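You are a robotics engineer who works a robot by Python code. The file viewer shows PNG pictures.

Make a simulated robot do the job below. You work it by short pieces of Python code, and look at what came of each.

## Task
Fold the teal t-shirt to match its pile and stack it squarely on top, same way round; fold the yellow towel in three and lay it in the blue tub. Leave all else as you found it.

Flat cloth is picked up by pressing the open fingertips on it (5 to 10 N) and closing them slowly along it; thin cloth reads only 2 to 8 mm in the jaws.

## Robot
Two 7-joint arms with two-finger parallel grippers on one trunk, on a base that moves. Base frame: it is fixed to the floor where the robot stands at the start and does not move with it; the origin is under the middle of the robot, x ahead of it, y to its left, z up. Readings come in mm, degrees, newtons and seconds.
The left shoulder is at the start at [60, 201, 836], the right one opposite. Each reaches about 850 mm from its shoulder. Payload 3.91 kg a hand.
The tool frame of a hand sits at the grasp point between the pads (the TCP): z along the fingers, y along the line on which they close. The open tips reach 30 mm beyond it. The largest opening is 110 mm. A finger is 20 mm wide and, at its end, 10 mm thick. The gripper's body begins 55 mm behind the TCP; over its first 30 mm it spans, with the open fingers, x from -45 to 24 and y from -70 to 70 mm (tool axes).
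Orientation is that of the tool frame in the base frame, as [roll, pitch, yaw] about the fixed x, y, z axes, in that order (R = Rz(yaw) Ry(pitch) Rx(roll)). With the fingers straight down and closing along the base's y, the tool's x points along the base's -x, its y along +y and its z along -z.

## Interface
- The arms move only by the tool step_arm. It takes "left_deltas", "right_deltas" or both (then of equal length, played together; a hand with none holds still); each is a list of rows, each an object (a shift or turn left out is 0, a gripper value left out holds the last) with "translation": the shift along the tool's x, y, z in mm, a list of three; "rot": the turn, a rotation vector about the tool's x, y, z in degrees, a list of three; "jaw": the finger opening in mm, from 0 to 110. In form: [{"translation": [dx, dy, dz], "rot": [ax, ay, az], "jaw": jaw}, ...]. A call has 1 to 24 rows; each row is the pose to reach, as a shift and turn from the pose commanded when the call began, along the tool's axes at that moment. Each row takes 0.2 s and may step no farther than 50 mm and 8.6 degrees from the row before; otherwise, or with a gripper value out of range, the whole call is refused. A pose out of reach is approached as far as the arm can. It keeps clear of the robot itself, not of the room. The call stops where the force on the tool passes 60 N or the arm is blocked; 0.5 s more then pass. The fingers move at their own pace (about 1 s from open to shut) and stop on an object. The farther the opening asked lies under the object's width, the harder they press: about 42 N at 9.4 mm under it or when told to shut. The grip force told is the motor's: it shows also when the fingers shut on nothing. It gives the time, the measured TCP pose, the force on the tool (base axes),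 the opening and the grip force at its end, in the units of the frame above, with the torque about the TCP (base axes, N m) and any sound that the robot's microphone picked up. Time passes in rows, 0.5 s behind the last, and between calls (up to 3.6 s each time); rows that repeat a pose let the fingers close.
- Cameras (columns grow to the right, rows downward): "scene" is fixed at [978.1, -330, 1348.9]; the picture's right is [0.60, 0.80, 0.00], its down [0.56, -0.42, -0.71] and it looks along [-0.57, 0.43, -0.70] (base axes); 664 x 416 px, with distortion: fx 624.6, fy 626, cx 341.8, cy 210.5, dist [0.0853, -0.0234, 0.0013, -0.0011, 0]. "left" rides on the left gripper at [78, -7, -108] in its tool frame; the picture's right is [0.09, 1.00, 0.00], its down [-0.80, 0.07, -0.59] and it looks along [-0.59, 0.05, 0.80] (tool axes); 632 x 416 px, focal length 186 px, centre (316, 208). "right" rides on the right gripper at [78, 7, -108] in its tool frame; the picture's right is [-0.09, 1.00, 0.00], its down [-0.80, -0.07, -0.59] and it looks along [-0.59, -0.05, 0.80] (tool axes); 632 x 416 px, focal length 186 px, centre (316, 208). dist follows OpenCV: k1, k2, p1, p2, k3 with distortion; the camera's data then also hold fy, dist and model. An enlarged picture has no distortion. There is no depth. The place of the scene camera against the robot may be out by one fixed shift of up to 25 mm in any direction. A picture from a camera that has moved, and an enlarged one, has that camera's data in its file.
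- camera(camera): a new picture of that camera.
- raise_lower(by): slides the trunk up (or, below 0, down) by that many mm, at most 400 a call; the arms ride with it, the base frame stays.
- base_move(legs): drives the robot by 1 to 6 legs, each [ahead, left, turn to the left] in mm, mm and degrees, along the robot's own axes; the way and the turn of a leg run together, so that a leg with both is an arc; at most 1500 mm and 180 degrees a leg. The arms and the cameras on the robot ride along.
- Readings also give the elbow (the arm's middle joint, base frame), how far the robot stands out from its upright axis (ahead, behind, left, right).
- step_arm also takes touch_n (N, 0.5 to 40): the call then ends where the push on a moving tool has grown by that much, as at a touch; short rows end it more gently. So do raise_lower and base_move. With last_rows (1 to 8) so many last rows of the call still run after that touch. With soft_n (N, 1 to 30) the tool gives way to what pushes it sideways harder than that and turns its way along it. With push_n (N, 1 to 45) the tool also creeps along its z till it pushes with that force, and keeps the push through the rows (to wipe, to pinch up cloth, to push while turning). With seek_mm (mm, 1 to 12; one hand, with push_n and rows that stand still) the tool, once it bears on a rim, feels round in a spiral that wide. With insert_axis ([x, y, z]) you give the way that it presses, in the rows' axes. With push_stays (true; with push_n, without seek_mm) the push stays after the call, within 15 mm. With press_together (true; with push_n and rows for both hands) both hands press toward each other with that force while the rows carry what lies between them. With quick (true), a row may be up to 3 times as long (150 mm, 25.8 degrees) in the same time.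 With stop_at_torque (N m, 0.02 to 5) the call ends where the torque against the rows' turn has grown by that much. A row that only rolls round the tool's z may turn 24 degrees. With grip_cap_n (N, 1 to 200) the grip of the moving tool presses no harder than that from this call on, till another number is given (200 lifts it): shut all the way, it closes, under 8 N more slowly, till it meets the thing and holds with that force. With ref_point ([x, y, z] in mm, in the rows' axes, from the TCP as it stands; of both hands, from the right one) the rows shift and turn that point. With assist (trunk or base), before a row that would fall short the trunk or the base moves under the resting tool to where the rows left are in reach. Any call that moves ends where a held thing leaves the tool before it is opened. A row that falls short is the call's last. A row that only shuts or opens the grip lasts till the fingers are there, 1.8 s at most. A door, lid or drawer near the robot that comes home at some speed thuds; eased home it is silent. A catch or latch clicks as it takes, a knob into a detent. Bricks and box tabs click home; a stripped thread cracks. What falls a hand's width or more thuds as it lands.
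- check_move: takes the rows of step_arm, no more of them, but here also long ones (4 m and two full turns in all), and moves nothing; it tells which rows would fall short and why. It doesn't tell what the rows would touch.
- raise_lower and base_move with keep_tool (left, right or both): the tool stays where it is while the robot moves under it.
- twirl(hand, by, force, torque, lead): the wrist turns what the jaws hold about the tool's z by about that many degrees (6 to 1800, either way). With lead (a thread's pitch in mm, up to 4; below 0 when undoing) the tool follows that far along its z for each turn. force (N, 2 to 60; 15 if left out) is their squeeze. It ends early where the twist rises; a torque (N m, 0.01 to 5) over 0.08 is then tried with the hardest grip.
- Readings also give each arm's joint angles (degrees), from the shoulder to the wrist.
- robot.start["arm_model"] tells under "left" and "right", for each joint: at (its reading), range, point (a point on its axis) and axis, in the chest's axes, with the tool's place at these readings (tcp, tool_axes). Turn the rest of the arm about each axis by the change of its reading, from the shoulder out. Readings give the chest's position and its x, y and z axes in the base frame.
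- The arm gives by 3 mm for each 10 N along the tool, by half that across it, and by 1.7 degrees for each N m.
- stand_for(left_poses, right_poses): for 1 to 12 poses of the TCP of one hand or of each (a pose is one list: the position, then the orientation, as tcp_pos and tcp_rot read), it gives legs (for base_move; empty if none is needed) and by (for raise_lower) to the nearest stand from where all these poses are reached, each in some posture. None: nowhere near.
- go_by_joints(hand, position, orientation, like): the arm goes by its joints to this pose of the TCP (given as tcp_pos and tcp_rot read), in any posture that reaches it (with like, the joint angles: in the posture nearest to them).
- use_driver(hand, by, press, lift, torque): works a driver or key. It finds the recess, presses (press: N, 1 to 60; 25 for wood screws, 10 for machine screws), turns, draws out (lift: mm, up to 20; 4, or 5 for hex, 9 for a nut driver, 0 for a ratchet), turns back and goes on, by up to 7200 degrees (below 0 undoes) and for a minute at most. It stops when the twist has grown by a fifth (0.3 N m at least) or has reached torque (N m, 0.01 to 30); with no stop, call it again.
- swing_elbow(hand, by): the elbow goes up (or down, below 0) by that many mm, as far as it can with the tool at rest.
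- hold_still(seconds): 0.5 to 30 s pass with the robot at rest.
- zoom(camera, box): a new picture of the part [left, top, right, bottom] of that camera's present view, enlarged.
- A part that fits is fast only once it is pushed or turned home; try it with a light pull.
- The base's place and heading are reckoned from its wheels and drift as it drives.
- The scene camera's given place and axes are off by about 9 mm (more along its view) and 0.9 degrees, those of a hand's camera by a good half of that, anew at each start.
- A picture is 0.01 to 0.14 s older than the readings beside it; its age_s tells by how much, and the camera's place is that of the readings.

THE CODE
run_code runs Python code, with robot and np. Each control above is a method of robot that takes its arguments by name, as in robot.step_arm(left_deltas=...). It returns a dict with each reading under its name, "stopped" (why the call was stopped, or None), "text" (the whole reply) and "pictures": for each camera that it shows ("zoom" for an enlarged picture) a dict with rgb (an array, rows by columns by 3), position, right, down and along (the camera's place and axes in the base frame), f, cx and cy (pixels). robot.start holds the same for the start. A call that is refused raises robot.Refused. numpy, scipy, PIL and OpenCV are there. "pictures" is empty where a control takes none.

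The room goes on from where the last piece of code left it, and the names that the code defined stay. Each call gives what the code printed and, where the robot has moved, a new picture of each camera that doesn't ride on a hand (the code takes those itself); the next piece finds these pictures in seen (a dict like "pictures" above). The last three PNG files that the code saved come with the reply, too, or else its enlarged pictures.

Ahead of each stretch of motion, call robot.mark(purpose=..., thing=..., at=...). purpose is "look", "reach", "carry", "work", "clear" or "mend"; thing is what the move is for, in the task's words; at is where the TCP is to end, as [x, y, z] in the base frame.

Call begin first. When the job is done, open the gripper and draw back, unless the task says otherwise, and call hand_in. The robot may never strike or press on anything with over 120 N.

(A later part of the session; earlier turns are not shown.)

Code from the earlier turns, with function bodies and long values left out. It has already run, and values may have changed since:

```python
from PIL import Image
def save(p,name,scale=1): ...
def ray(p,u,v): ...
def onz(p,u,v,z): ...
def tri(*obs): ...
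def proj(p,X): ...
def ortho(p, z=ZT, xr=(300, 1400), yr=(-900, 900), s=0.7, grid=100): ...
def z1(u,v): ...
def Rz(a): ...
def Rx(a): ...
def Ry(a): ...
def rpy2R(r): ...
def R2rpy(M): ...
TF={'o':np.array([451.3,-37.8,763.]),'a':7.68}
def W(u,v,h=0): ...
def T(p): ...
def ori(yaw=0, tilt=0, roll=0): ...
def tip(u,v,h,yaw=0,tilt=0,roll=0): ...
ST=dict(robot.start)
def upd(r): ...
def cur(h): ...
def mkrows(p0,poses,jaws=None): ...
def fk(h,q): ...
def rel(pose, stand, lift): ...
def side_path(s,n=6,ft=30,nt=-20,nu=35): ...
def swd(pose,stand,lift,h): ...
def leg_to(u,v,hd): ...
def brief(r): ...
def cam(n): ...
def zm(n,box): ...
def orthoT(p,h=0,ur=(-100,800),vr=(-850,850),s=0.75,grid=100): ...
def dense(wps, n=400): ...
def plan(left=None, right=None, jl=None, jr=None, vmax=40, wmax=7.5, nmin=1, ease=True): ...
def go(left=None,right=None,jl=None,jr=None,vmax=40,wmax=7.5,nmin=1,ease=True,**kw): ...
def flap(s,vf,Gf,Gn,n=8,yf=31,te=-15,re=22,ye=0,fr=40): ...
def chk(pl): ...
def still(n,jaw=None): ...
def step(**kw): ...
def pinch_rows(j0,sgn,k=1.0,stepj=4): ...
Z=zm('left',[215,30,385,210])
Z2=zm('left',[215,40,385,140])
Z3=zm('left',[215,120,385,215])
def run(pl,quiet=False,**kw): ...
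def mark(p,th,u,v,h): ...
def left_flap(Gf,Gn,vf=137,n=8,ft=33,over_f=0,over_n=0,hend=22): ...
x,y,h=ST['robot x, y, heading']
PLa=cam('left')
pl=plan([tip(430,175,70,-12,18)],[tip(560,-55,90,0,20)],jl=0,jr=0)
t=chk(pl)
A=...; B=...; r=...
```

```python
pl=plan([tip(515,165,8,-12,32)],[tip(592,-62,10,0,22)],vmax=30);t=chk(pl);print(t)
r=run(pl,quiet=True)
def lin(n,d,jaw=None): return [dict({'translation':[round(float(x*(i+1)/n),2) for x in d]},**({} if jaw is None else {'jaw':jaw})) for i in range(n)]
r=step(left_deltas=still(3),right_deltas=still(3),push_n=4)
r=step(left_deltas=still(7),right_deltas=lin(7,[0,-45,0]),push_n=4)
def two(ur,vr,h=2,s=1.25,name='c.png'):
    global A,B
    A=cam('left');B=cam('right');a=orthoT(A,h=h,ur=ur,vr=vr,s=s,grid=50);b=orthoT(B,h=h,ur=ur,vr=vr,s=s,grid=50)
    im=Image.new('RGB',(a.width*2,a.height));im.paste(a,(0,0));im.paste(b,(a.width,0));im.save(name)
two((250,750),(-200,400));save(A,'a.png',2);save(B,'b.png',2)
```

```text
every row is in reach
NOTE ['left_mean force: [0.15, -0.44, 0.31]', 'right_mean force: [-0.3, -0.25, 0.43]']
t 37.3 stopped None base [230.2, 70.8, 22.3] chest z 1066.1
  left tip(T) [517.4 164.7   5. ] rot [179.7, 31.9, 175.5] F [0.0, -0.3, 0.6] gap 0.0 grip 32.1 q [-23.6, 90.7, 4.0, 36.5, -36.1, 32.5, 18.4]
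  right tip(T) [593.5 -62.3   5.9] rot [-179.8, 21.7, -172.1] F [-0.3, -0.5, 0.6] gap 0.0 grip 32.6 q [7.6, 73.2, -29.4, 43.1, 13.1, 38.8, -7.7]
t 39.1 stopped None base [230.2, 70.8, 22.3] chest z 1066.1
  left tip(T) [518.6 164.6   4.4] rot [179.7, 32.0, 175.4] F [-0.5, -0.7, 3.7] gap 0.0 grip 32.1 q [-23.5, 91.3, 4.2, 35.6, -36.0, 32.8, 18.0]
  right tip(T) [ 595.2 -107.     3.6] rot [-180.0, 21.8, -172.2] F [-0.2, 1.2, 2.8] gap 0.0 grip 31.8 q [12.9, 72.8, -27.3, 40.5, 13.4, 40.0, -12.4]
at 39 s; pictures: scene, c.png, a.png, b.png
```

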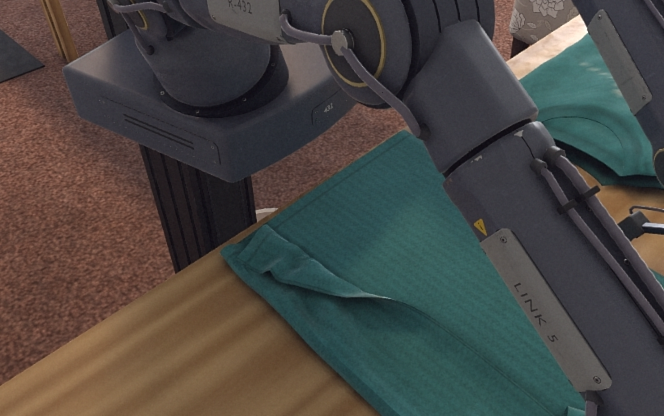

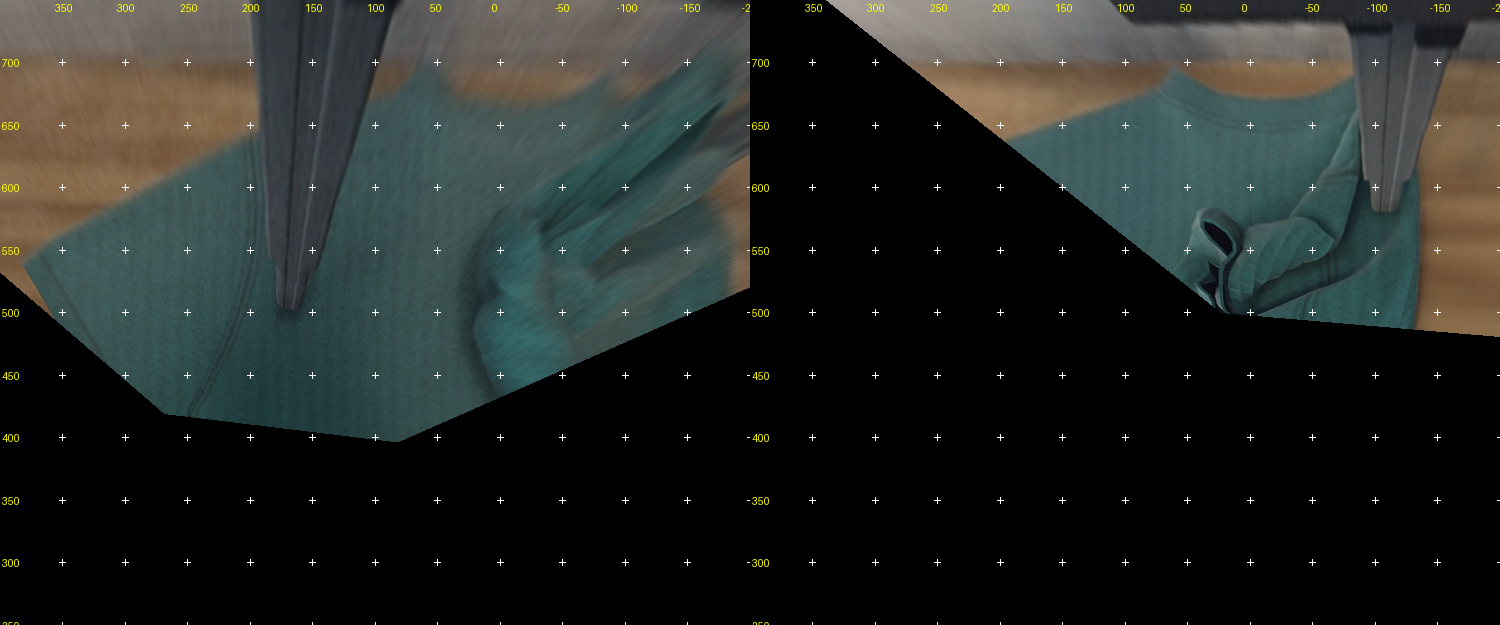

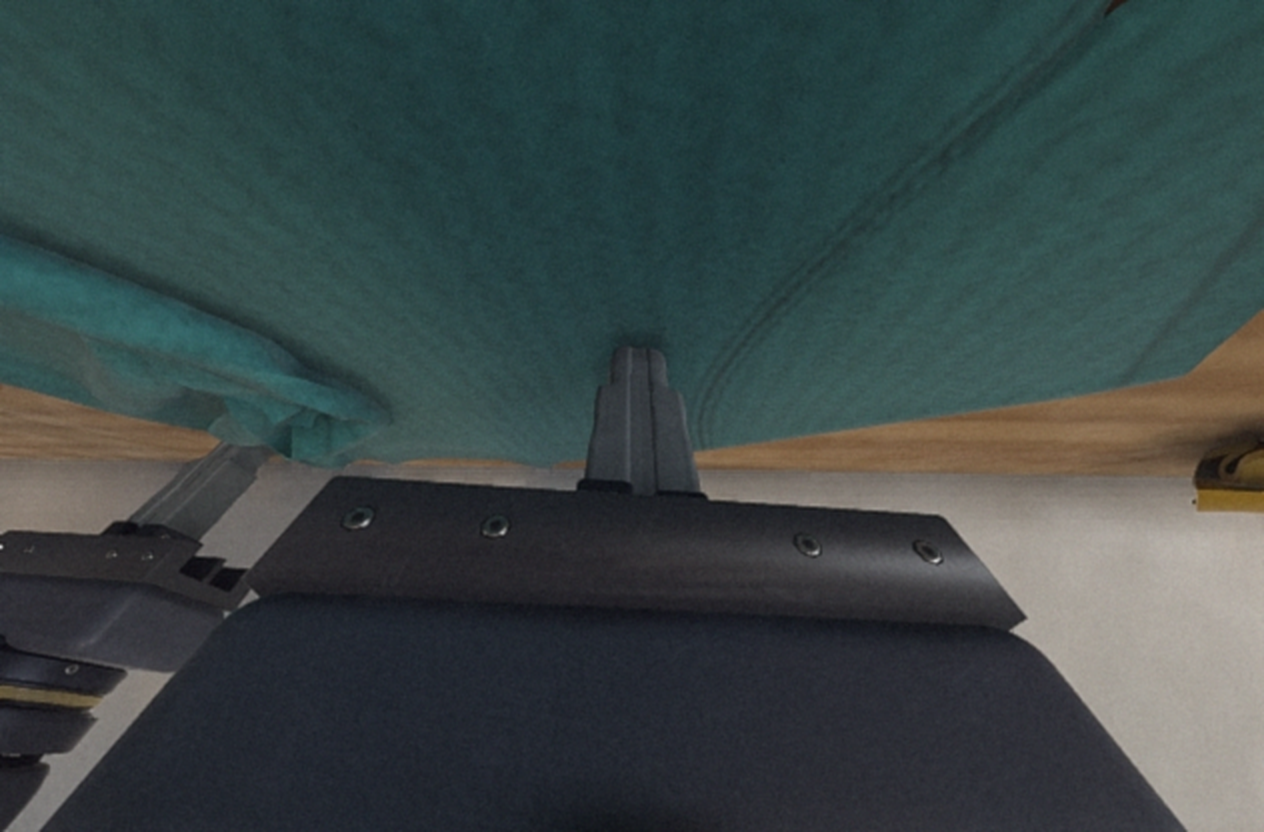

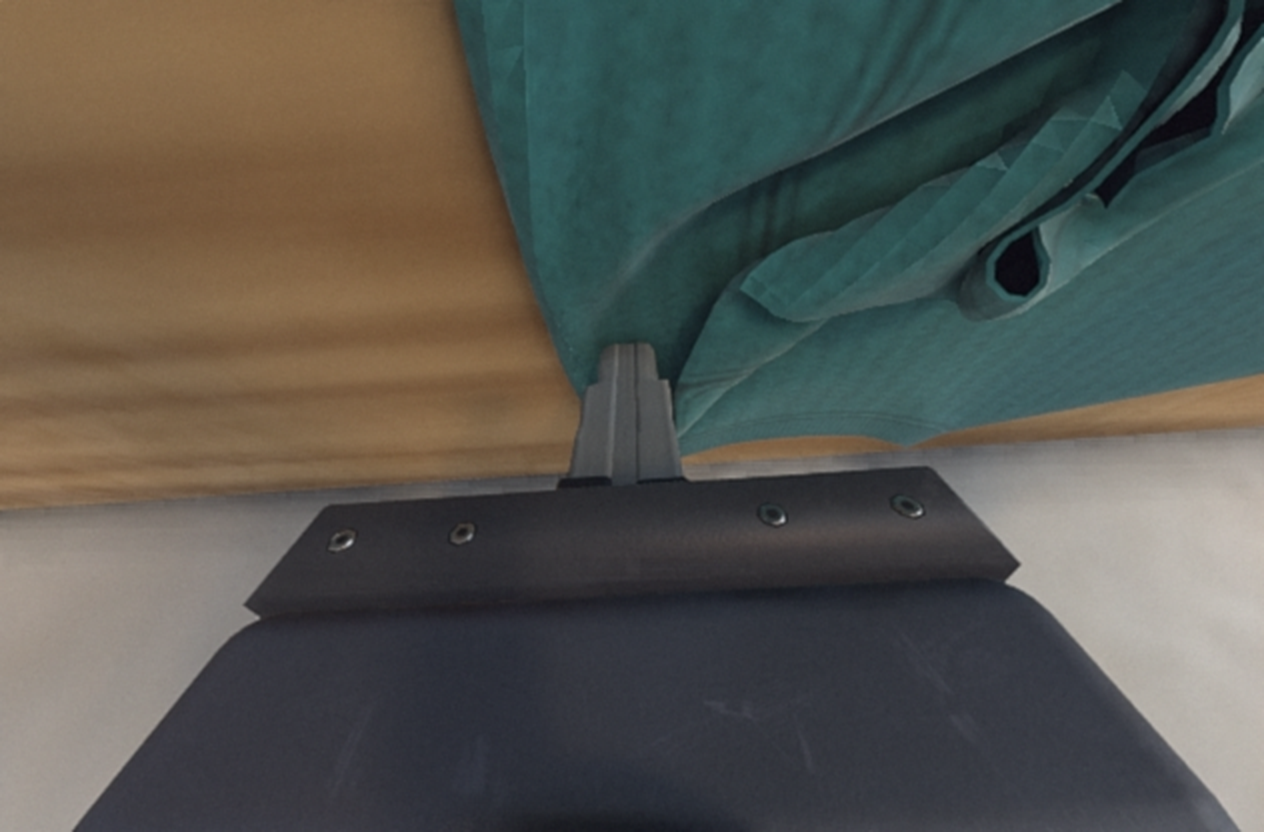

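```python
mark('mend','teal t-shirt, bunched right sleeve',548,8,30)
pl=plan([tip(505,168,45,-12,30),tip(250,215,110,-5,5),tip(60,235,60,0,-20)],[tip(585,-105,45,0,22),tip(555,-45,70,0,22),tip(525,8,70,0,22)],jl=40,jr=45);t=chk(pl);print(t)
r=run(pl)
A=cam('left');B=cam('right');save(A,'a.png',2)
Z=zm('right',[216,20,416,200]);save(Z,'b.png',2)
orthoT([B,Z],h=12,ur=(400,700),vr=(-150,150),s=3.3,grid=25).save('c.png')
```

```text
every row is in reach
t 43.0 stopped None base [230.2, 70.8, 22.3] chest z 1066.3
  left tip(T) [ 59.7 233.4  56.7] rot [180.0, -20.1, -172.1] F [0.0, 0.6, -0.1] gap 40.0 grip 0.2 q [-26.0, 51.3, 5.1, 114.1, -19.9, 46.5, 37.4]
  right tip(T) [525.    8.4  68. ] rot [-179.7, 22.0, -172.5] F [-0.3, -0.3, 0.1] gap 45.1 grip 0.1 q [-8.7, 59.8, -33.1, 69.8, 10.3, 30.1, -0.1]
at 43 s; pictures: scene, a.png, b.png, c.png
```

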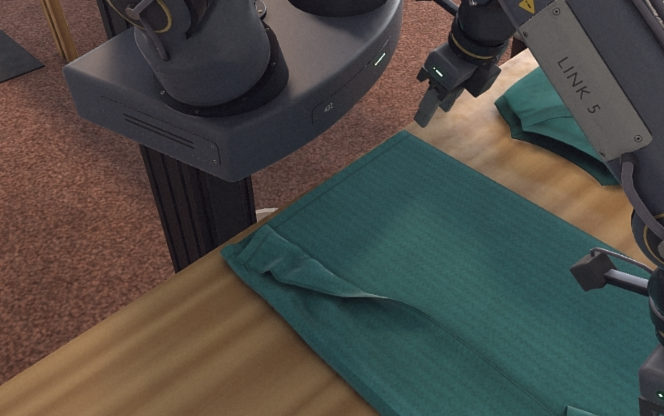

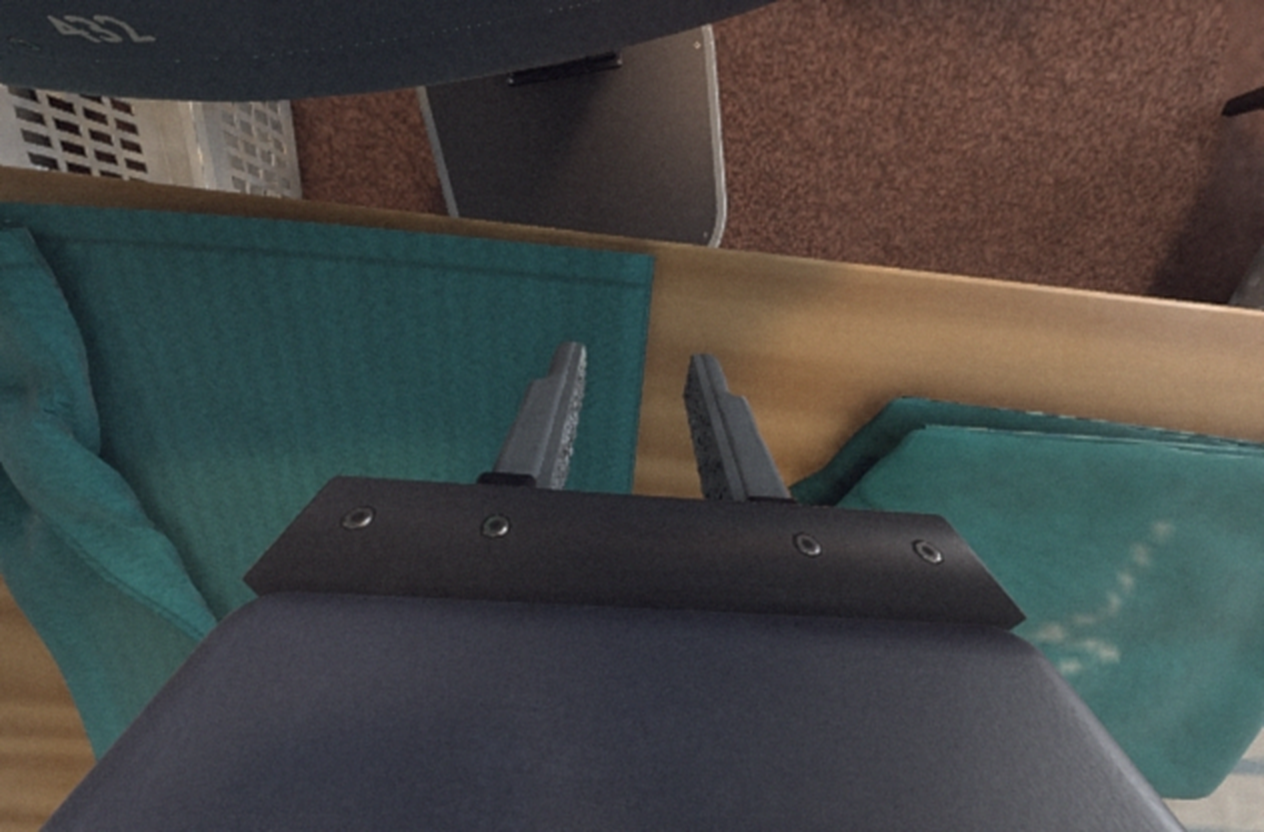

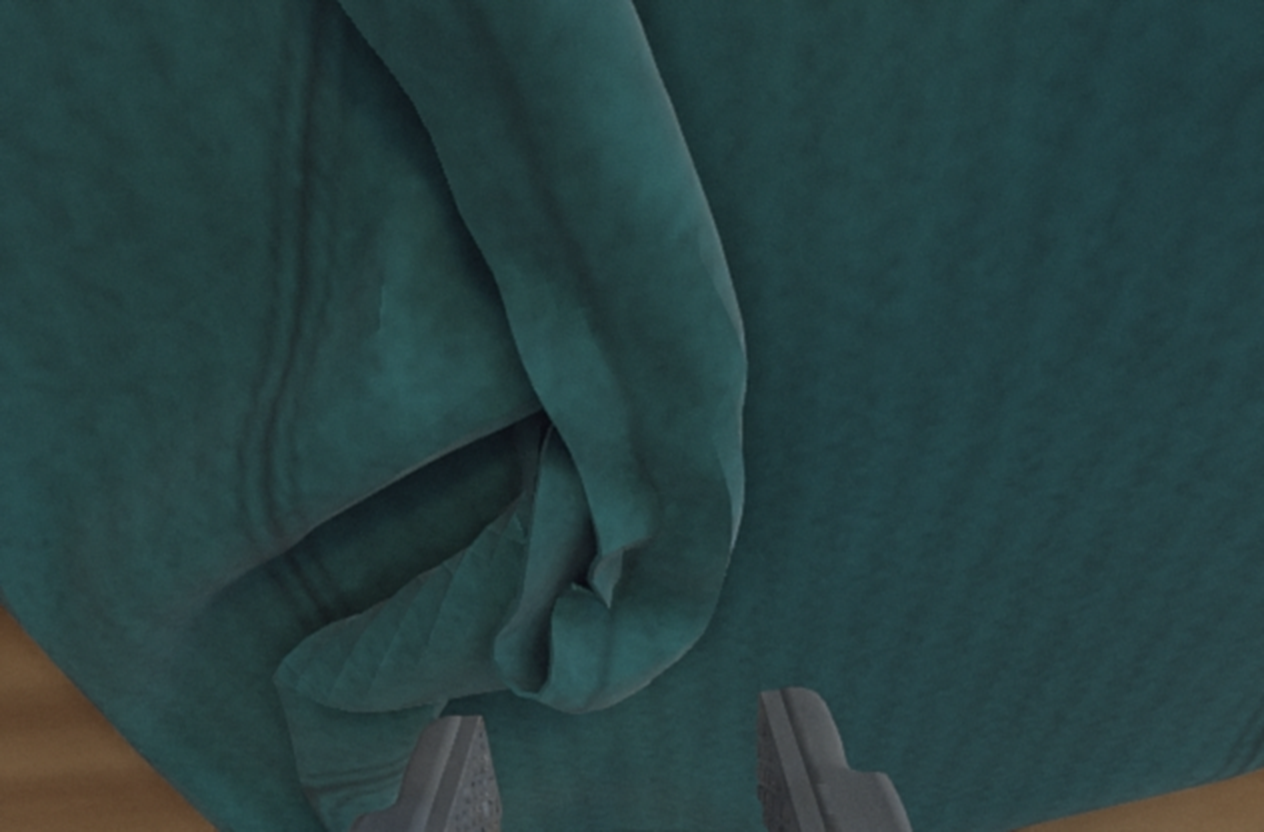

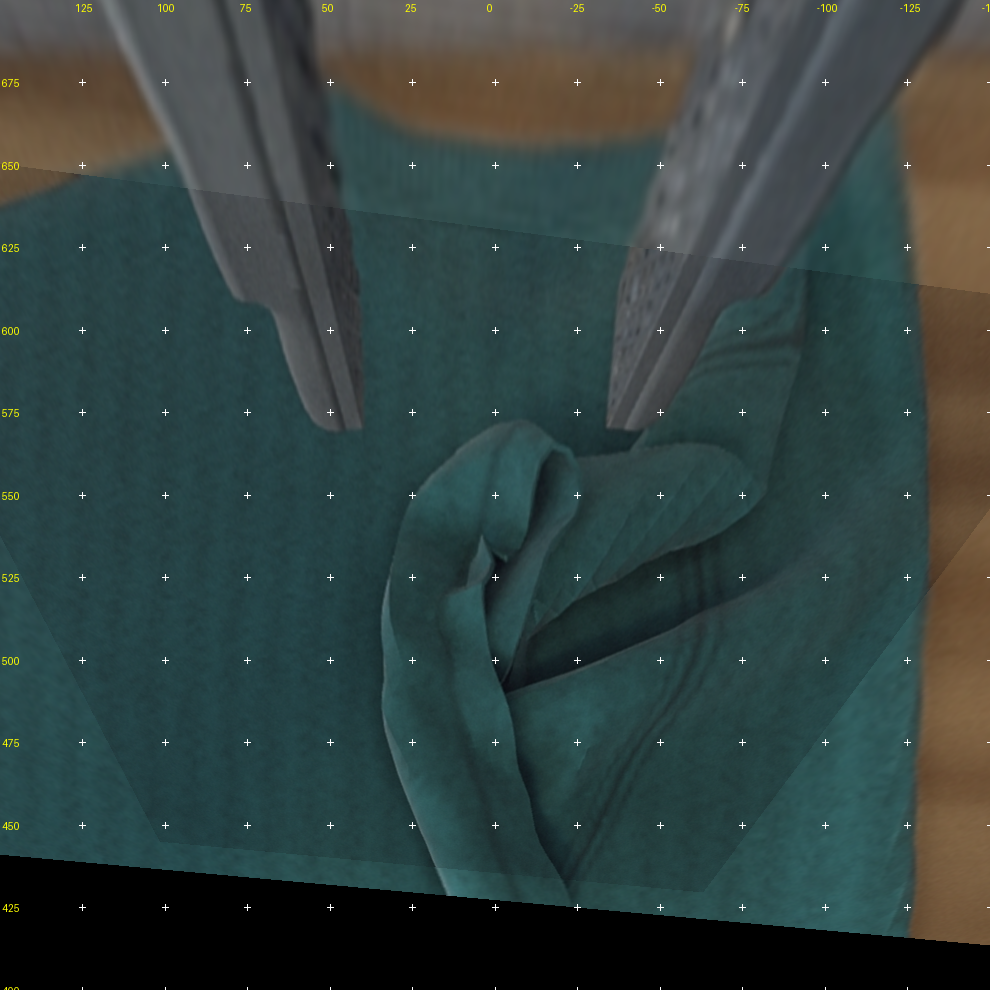

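```python
def camrel(h,p):
    t,M=cur(h);return {'position':M.T@(p['position']-t),**{k:M.T@p[k] for k in('right','down','along')}}
CR={'left':camrel('left',A),'right':camrel('right',B)}
def synth(h,tipT,rpy):
    M=rpy2R(rpy);t=W(*tipT)-30*M[:,2];c=CR[h]
    return {'position':t+M@c['position'],**{k:M@c[k] for k in('right','down','along')},'f':185.5,'cx':316,'cy':208}
Bp=synth('right',(595.2,-107,3.6),[-180,21.8,-172.2])
def triT(*o):
    X,e=tri(*o);return T(X).round(1),e
print('loop end',triT((Bp,1018/2,297/2),(Z,530/2,693/2)))
print('peak',triT((Bp,1100/2,205/2),(Z,608/2,603/2)))
print('roll corner',triT((Bp,742/2,288/2),(Z,277/2,682/2)))
print('loop start',triT((Bp,1045/2,225/2),(Z,555/2,605/2)))
```

```text
loop end (array([536.7, -13.5,  37.8]), [0.2, 0.2])
peak (array([526.4,   4.7,  22.6]), [0.5, 0.5])
roll corner (array([539.6, -73.8,  24.2]), [0.4, 0.4])
loop start (array([527.5,  -6.5,  23.4]), [1.3, 1.3])
at 43 s; pictures: none, as the robot has not moved
```

```python
r=go(None,[tip(532,-9,52,0,22),tip(540,-9,23,0,22)],jr=38,vmax=20,quiet=True)
r=step(right_deltas=[{'jaw':j} for j in (30,22,14,0,0,0)])
Z=zm('right',[236,90,396,230]);save(Z,'a.png',1.5)
if ST['right_finger_gap']>1.5:
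    r=go(None,[tip(545,15,60,0,20,8),tip(548,55,60,0,18,20)],jr=0,vmax=15,wmax=4)
    B=cam('right');save(B,'b.png',2)
```

```text
NOTE ['left_mean force: [0.05, 0.69, -0.05]', 'right_mean force: [-0.29, -0.44, 0.46]']
t 51.3 stopped None base [230.2, 70.8, 22.3] chest z 1066.3
  left tip(T) [ 59.8 233.3  56.7] rot [180.0, -20.1, -172.1] F [0.0, 0.7, -0.1] gap 40.0 grip 0.0 q [-26.0, 51.3, 5.1, 114.1, -19.9, 46.5, 37.4]
  right tip(T) [539.6  -8.6  22.6] rot [179.8, 22.0, -172.3] F [-0.2, -0.4, 0.3] gap 5.4 grip 5.3 q [-2.5, 65.1, -29.9, 64.5, 11.0, 28.1, -2.9]
t 53.4 stopped None base [230.2, 70.8, 22.3] chest z 1066.3
  left tip(T) [ 59.8 233.2  56.7] rot [180.0, -20.1, -172.1] F [0.2, 0.6, 0.1] gap 40.0 grip 0.0 q [-26.0, 51.3, 5.1, 114.1, -19.9, 46.5, 37.4]
  right tip(T) [548.7  54.7  60.4] rot [158.9, 17.1, -178.6] F [-0.3, -0.6, 0.1] gap 5.4 grip 4.7 q [5.9, 62.1, -14.6, 57.5, 19.6, 39.0, -9.6]
at 54 s; pictures: scene, a.png, b.png
```

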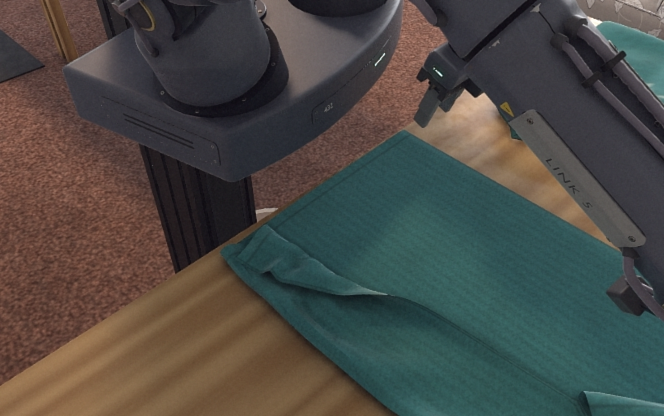

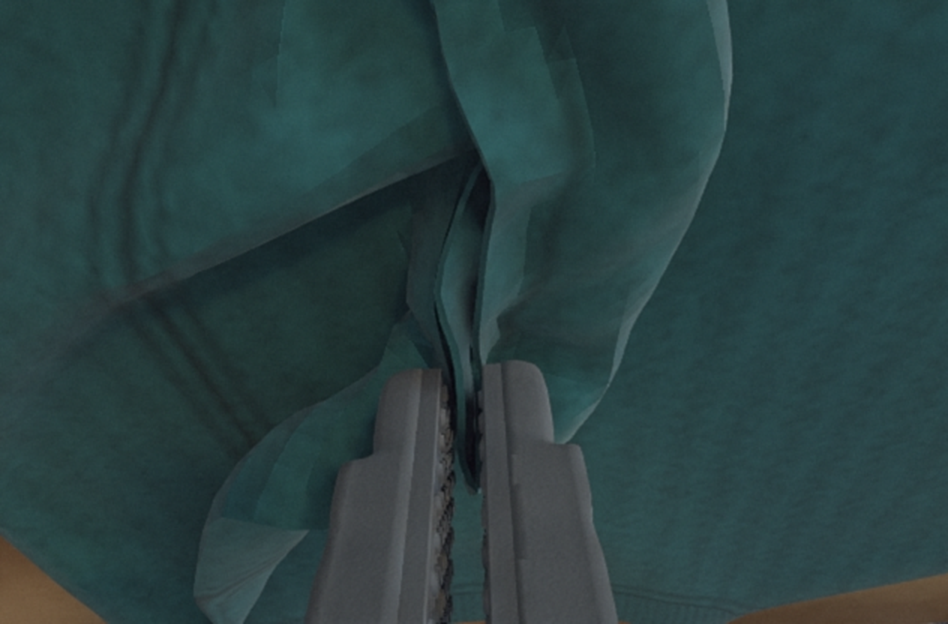

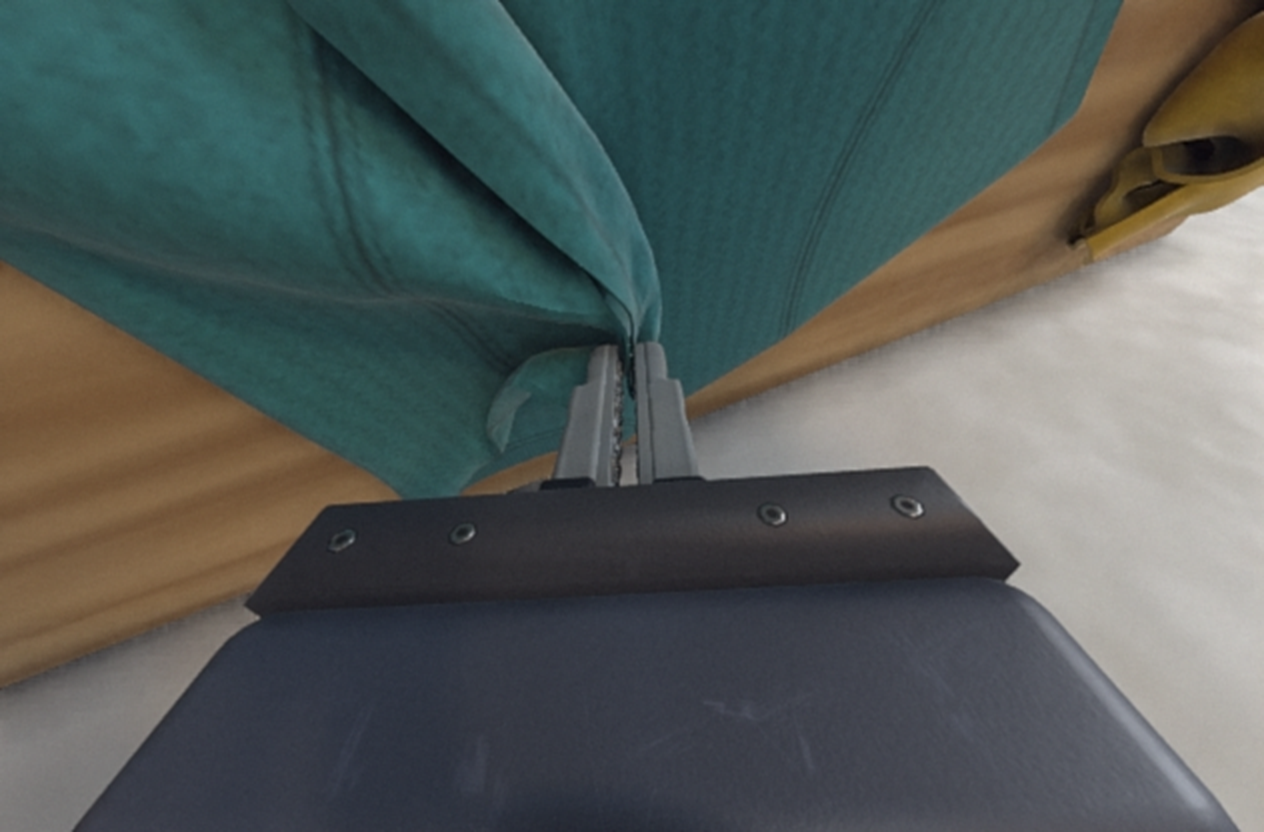

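```python
r=go(None,[tip(552,62,42,0,18,-5),tip(554,66,22,0,18,-28)],jr=0,vmax=15,wmax=7,quiet=True)
r=go(None,[tip(554,70,30,0,18,-28)],jr=22,nmin=3,quiet=True)
r=go(None,[tip(550,85,60,0,20,-22),tip(500,110,190,10,25,0)],jr=40,vmax=35)
B=cam('right');save(B,'b.png',2)
orthoT([B],h=5,ur=(300,750),vr=(-200,420),s=2,grid=50).save('c.png')
```

```text
t 59.4 stopped None base [230.2, 70.8, 22.3] chest z 1065.4
  left tip(T) [ 59.6 233.5  56.7] rot [180.0, -20.1, -172.1] F [-0.1, 0.7, -0.2] gap 40.0 grip 0.1 q [-26.0, 51.2, 5.1, 114.1, -19.9, 46.7, 37.3]
  right tip(T) [499.1 110.1 189.4] rot [-179.6, 25.2, -162.4] F [-0.4, -0.3, 0.4] gap 40.2 grip 0.1 q [-24.7, 49.9, -35.8, 72.9, 5.8, 38.0, 2.2]
at 59 s; pictures: scene, b.png, c.png
```

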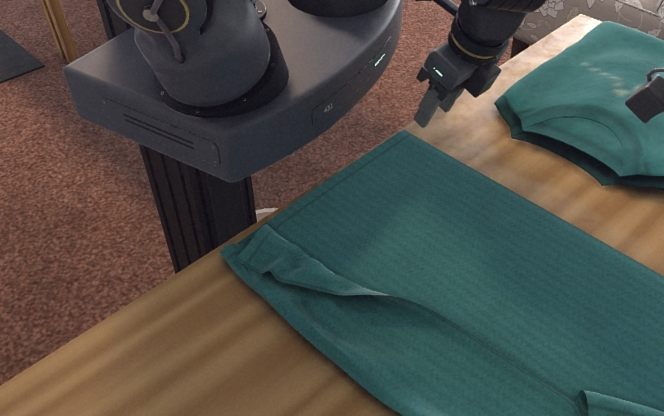

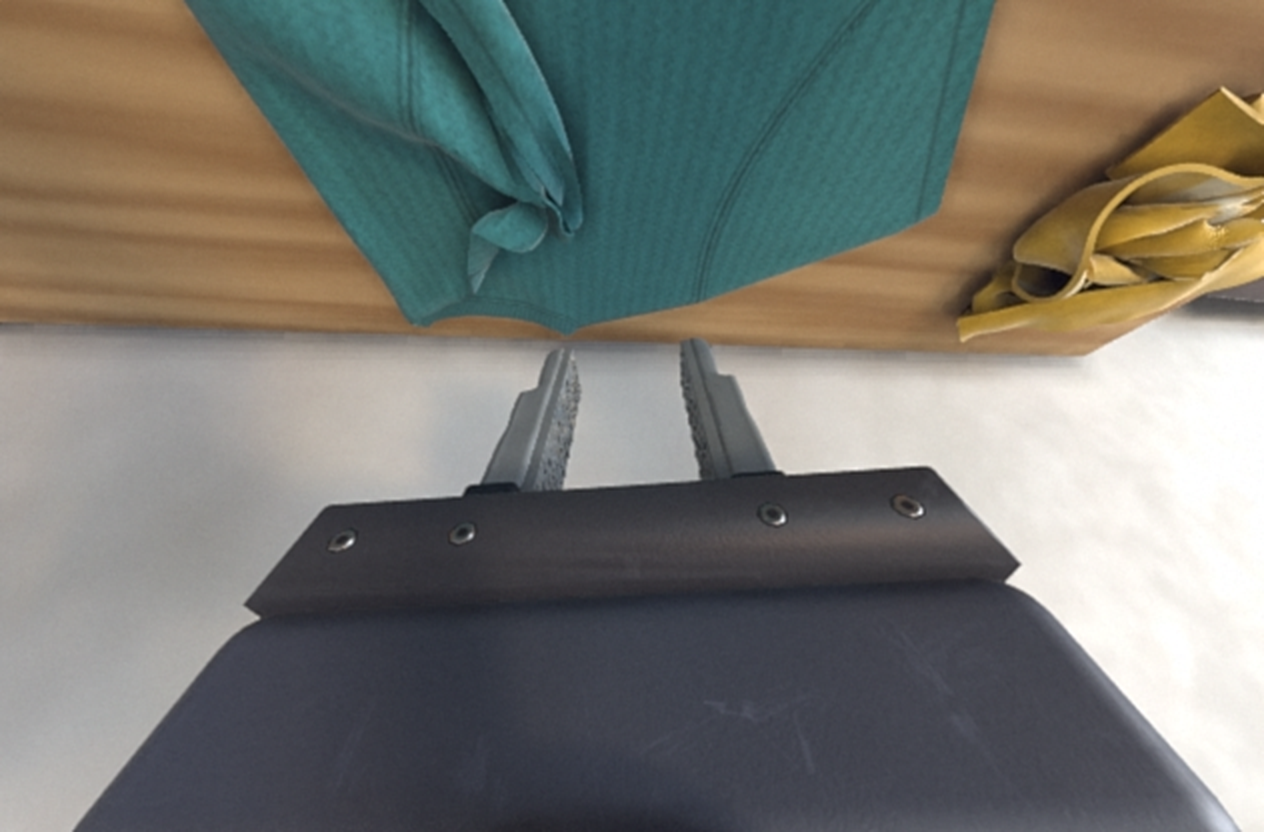

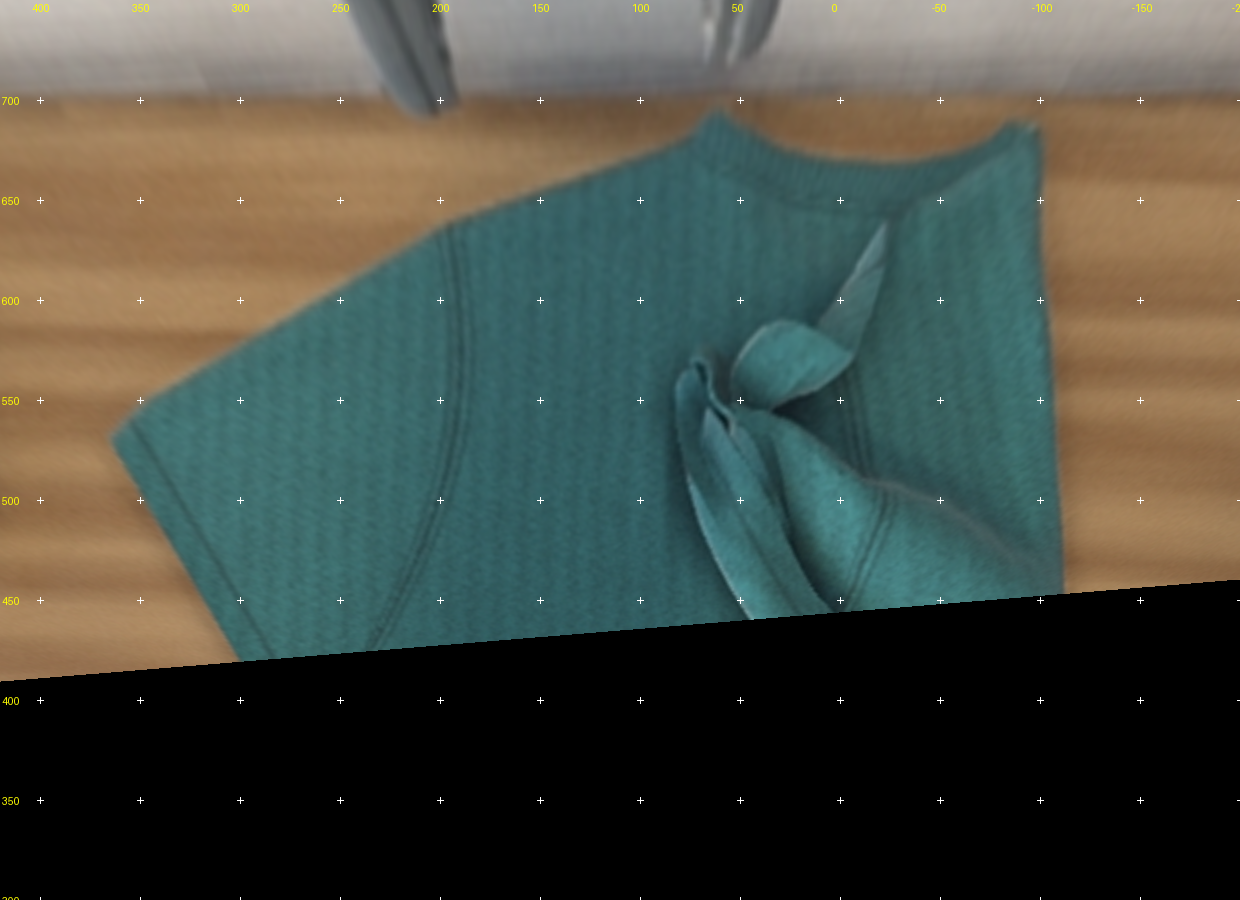

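```python
Za=zm('right',[225,75,305,140]);save(Za,'a.png',2)
Zb=zm('right',[190,0,330,110]);save(Zb,'b.png',1.6)
Zc=zm('left',[216,150,330,260]);save(Zc,'c.png',1.5)
```

```text
at 59 s; pictures: a.png, b.png, c.png
```

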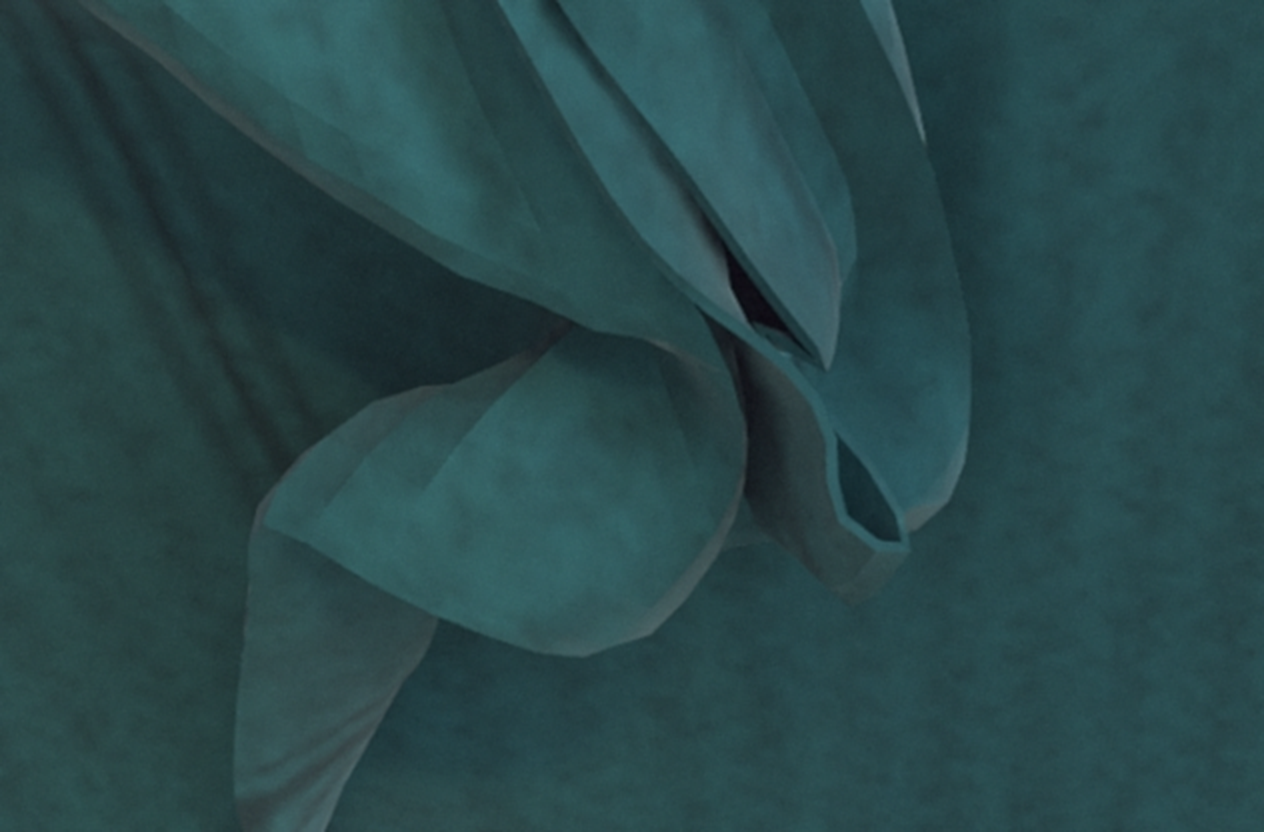

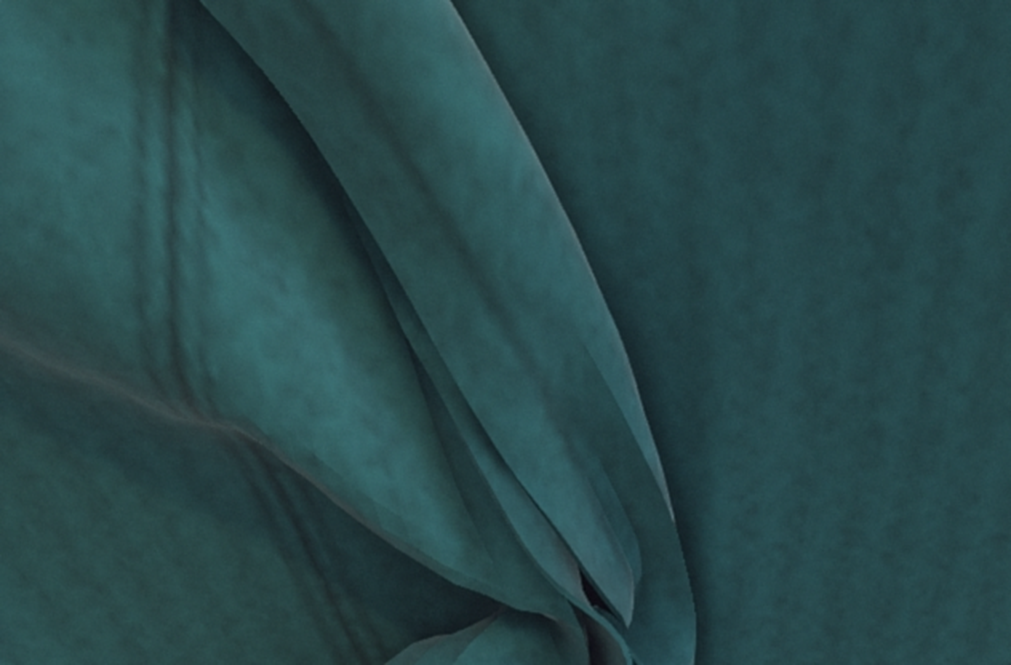

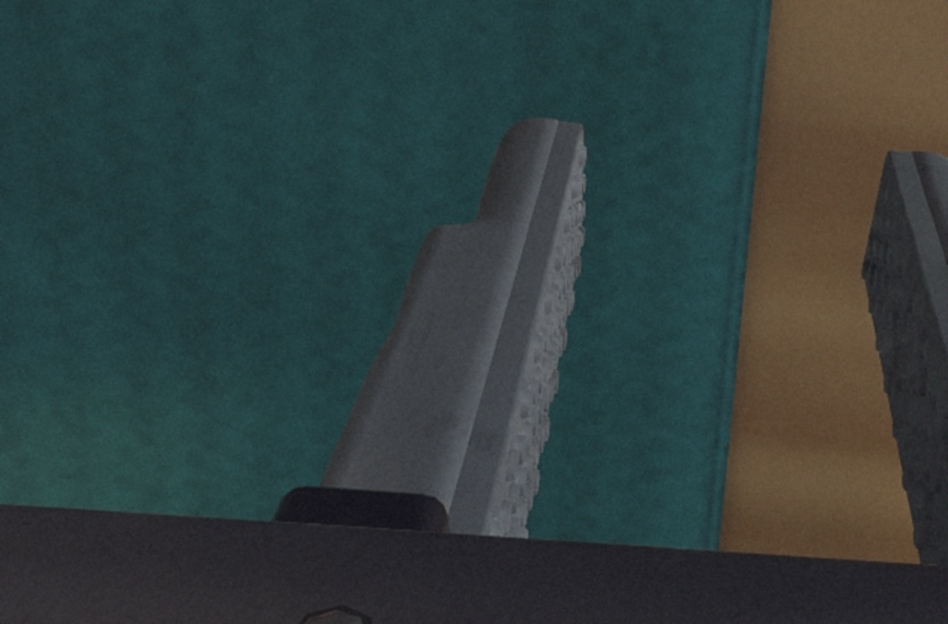

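```python
B1=B
mark('mend','teal t-shirt, rolled right cuff',495,15,40)
r=go(None,[tip(485,15,70,0,15)],jr=0)
B=cam('right');Z=zm('right',[236,20,456,200]);save(Z,'a.png',2);save(B,'b.png',2)
orthoT([B,Z],h=14,ur=(370,670),vr=(-150,150),s=3.3,grid=25).save('c.png')
```

```text
t 61.2 stopped None base [230.2, 70.8, 22.3] chest z 1065.4
  left tip(T) [ 59.7 233.3  56.7] rot [180.0, -20.1, -172.1] F [0.1, 0.5, -0.3] gap 40.0 grip 0.1 q [-26.0, 51.1, 5.1, 114.1, -19.9, 46.6, 37.3]
  right tip(T) [485.7  15.   70. ] rot [-180.0, 14.9, -172.3] F [-0.4, -0.5, 0.6] gap 0.0 grip 30.0 q [-10.5, 57.3, -33.1, 73.1, 9.3, 36.7, 0.7]
at 61 s; pictures: scene, a.png, b.png, c.png
```

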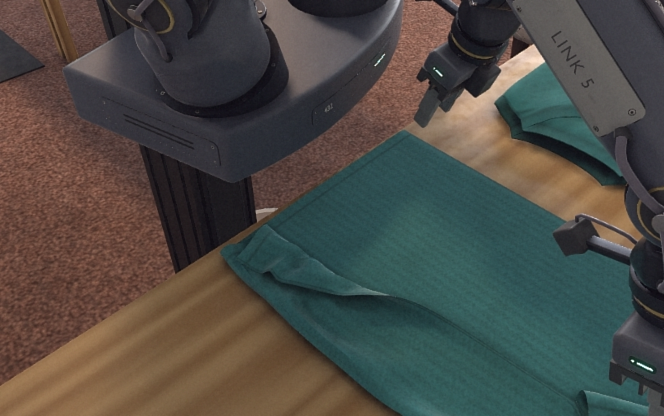

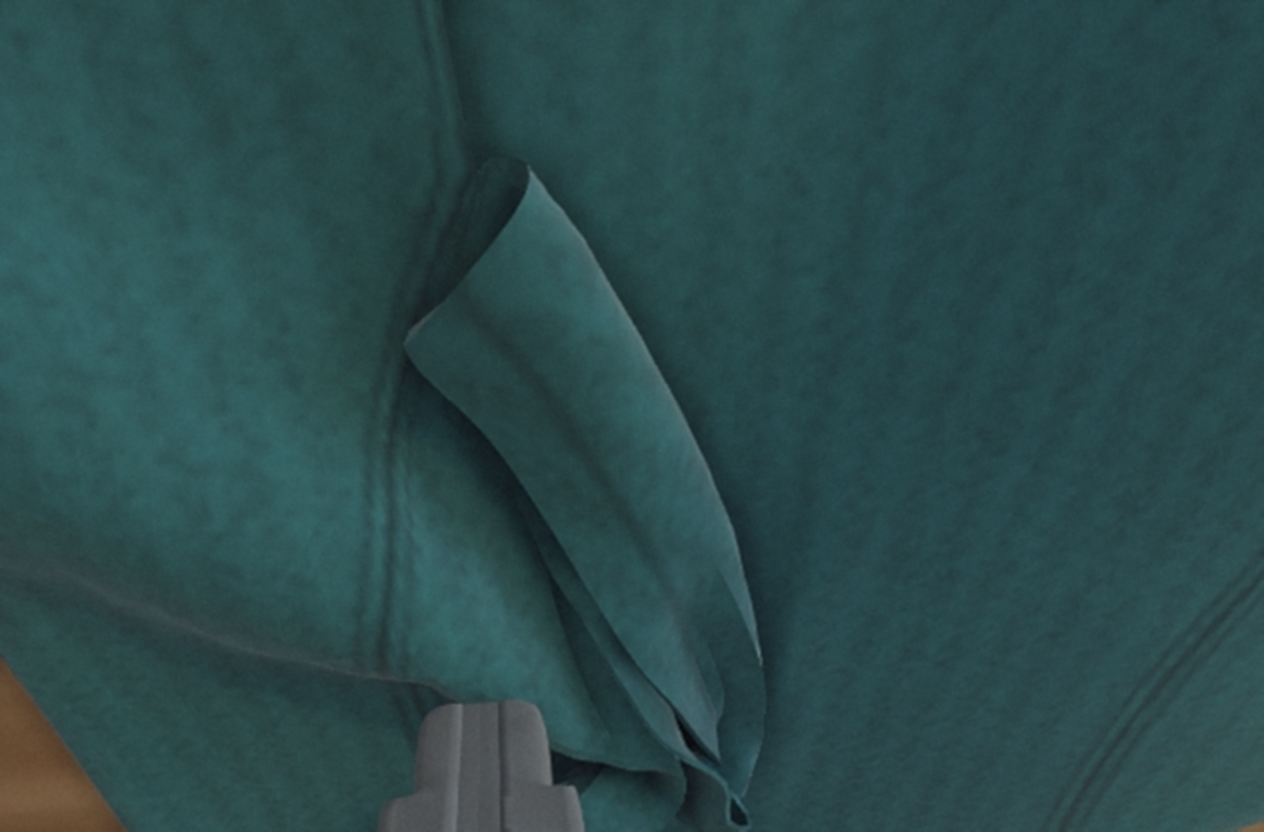

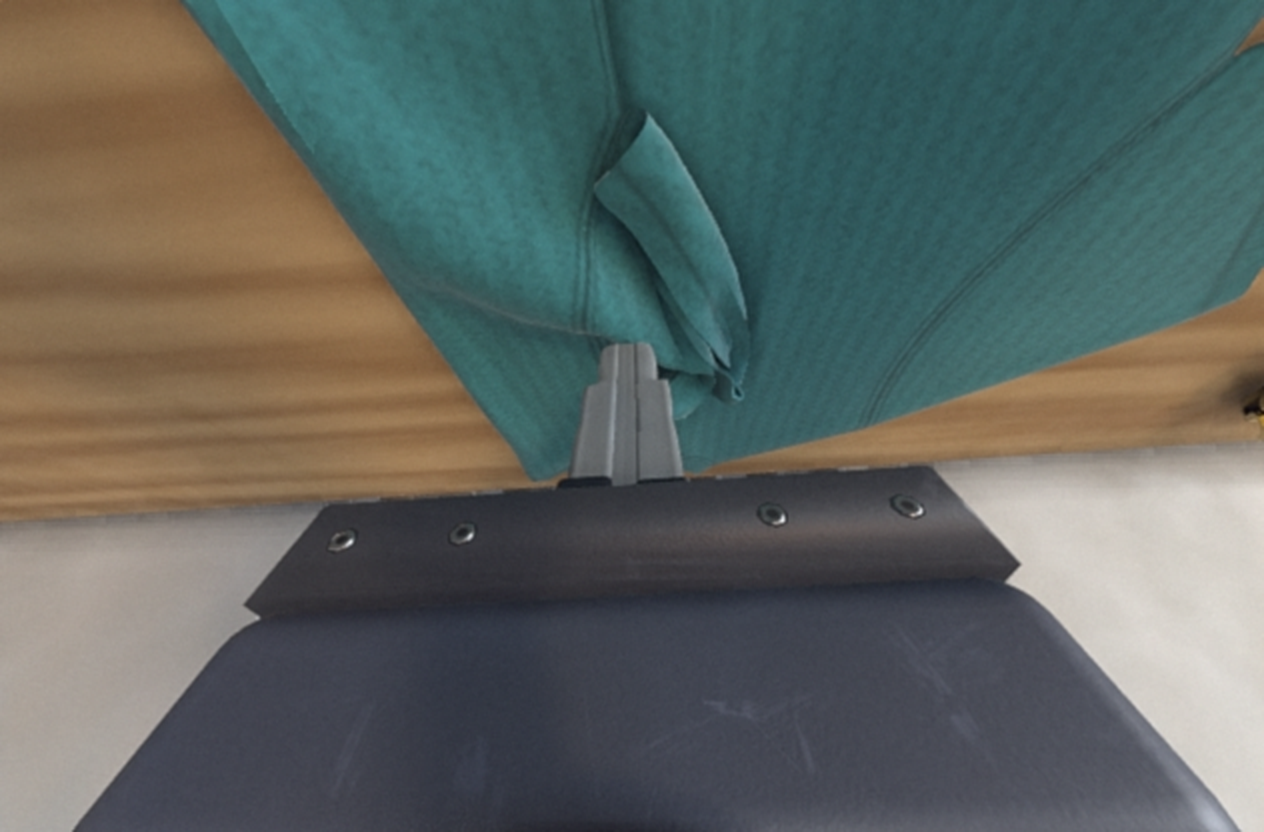

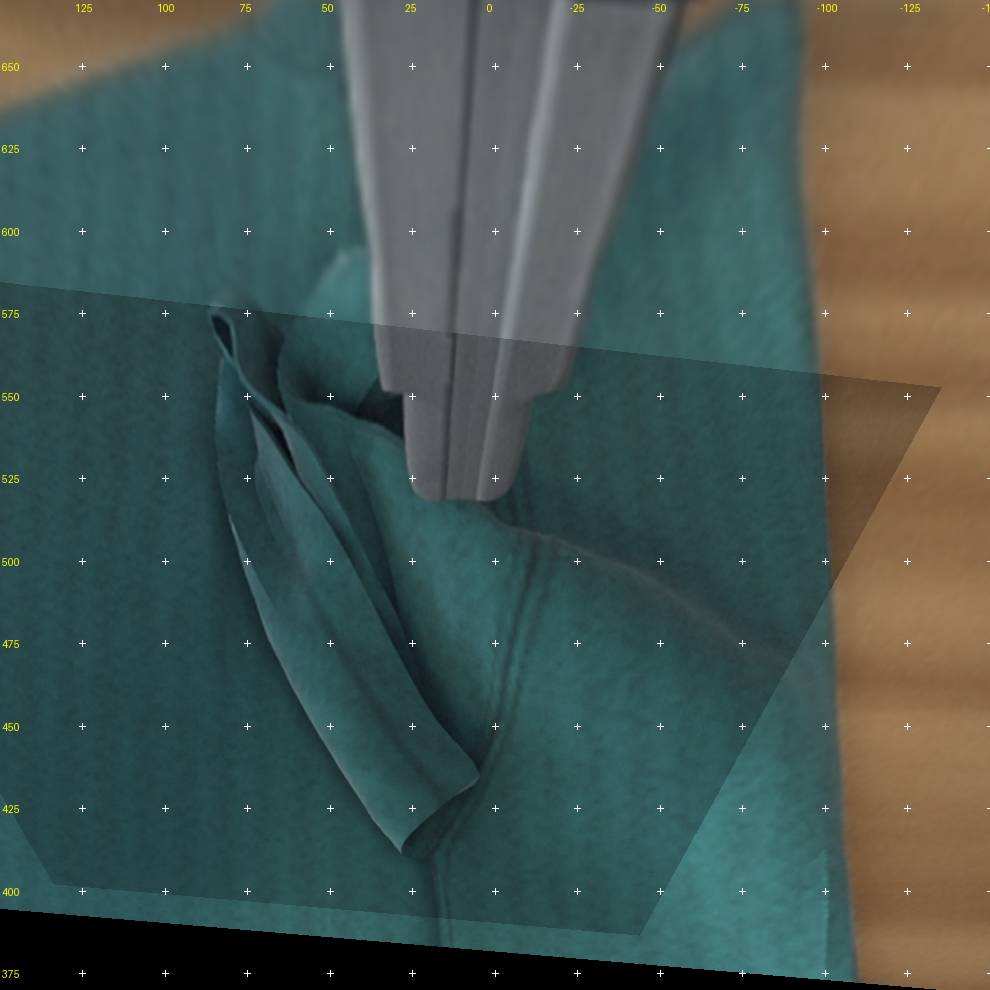

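```python
Zd=zm('right',[335,160,395,215]);save(Zd,'a.png',2)
print('loop end',triT((Za,903/2,547/2),(Z,747/2,826/2)))
print('loop start',triT((Za,835/2,430/2),(Z,733/2,795/2)))
print('peak',triT((Za,828/2,370/2),(Z,718/2,762/2)))
Sx=cam('scene');Zs=zm('scene',[540,370,640,416]);save(Zs,'b.png',1.5)
```

```text
loop end (array([545.9,  76.3,  38.7]), [0.3, 0.3])
loop start (array([530.3,  70.2,  41.8]), [0.3, 0.3])
peak (array([531.3,  68.8,  29.6]), [0.6, 0.6])
at 61 s; pictures: a.png, b.png
```

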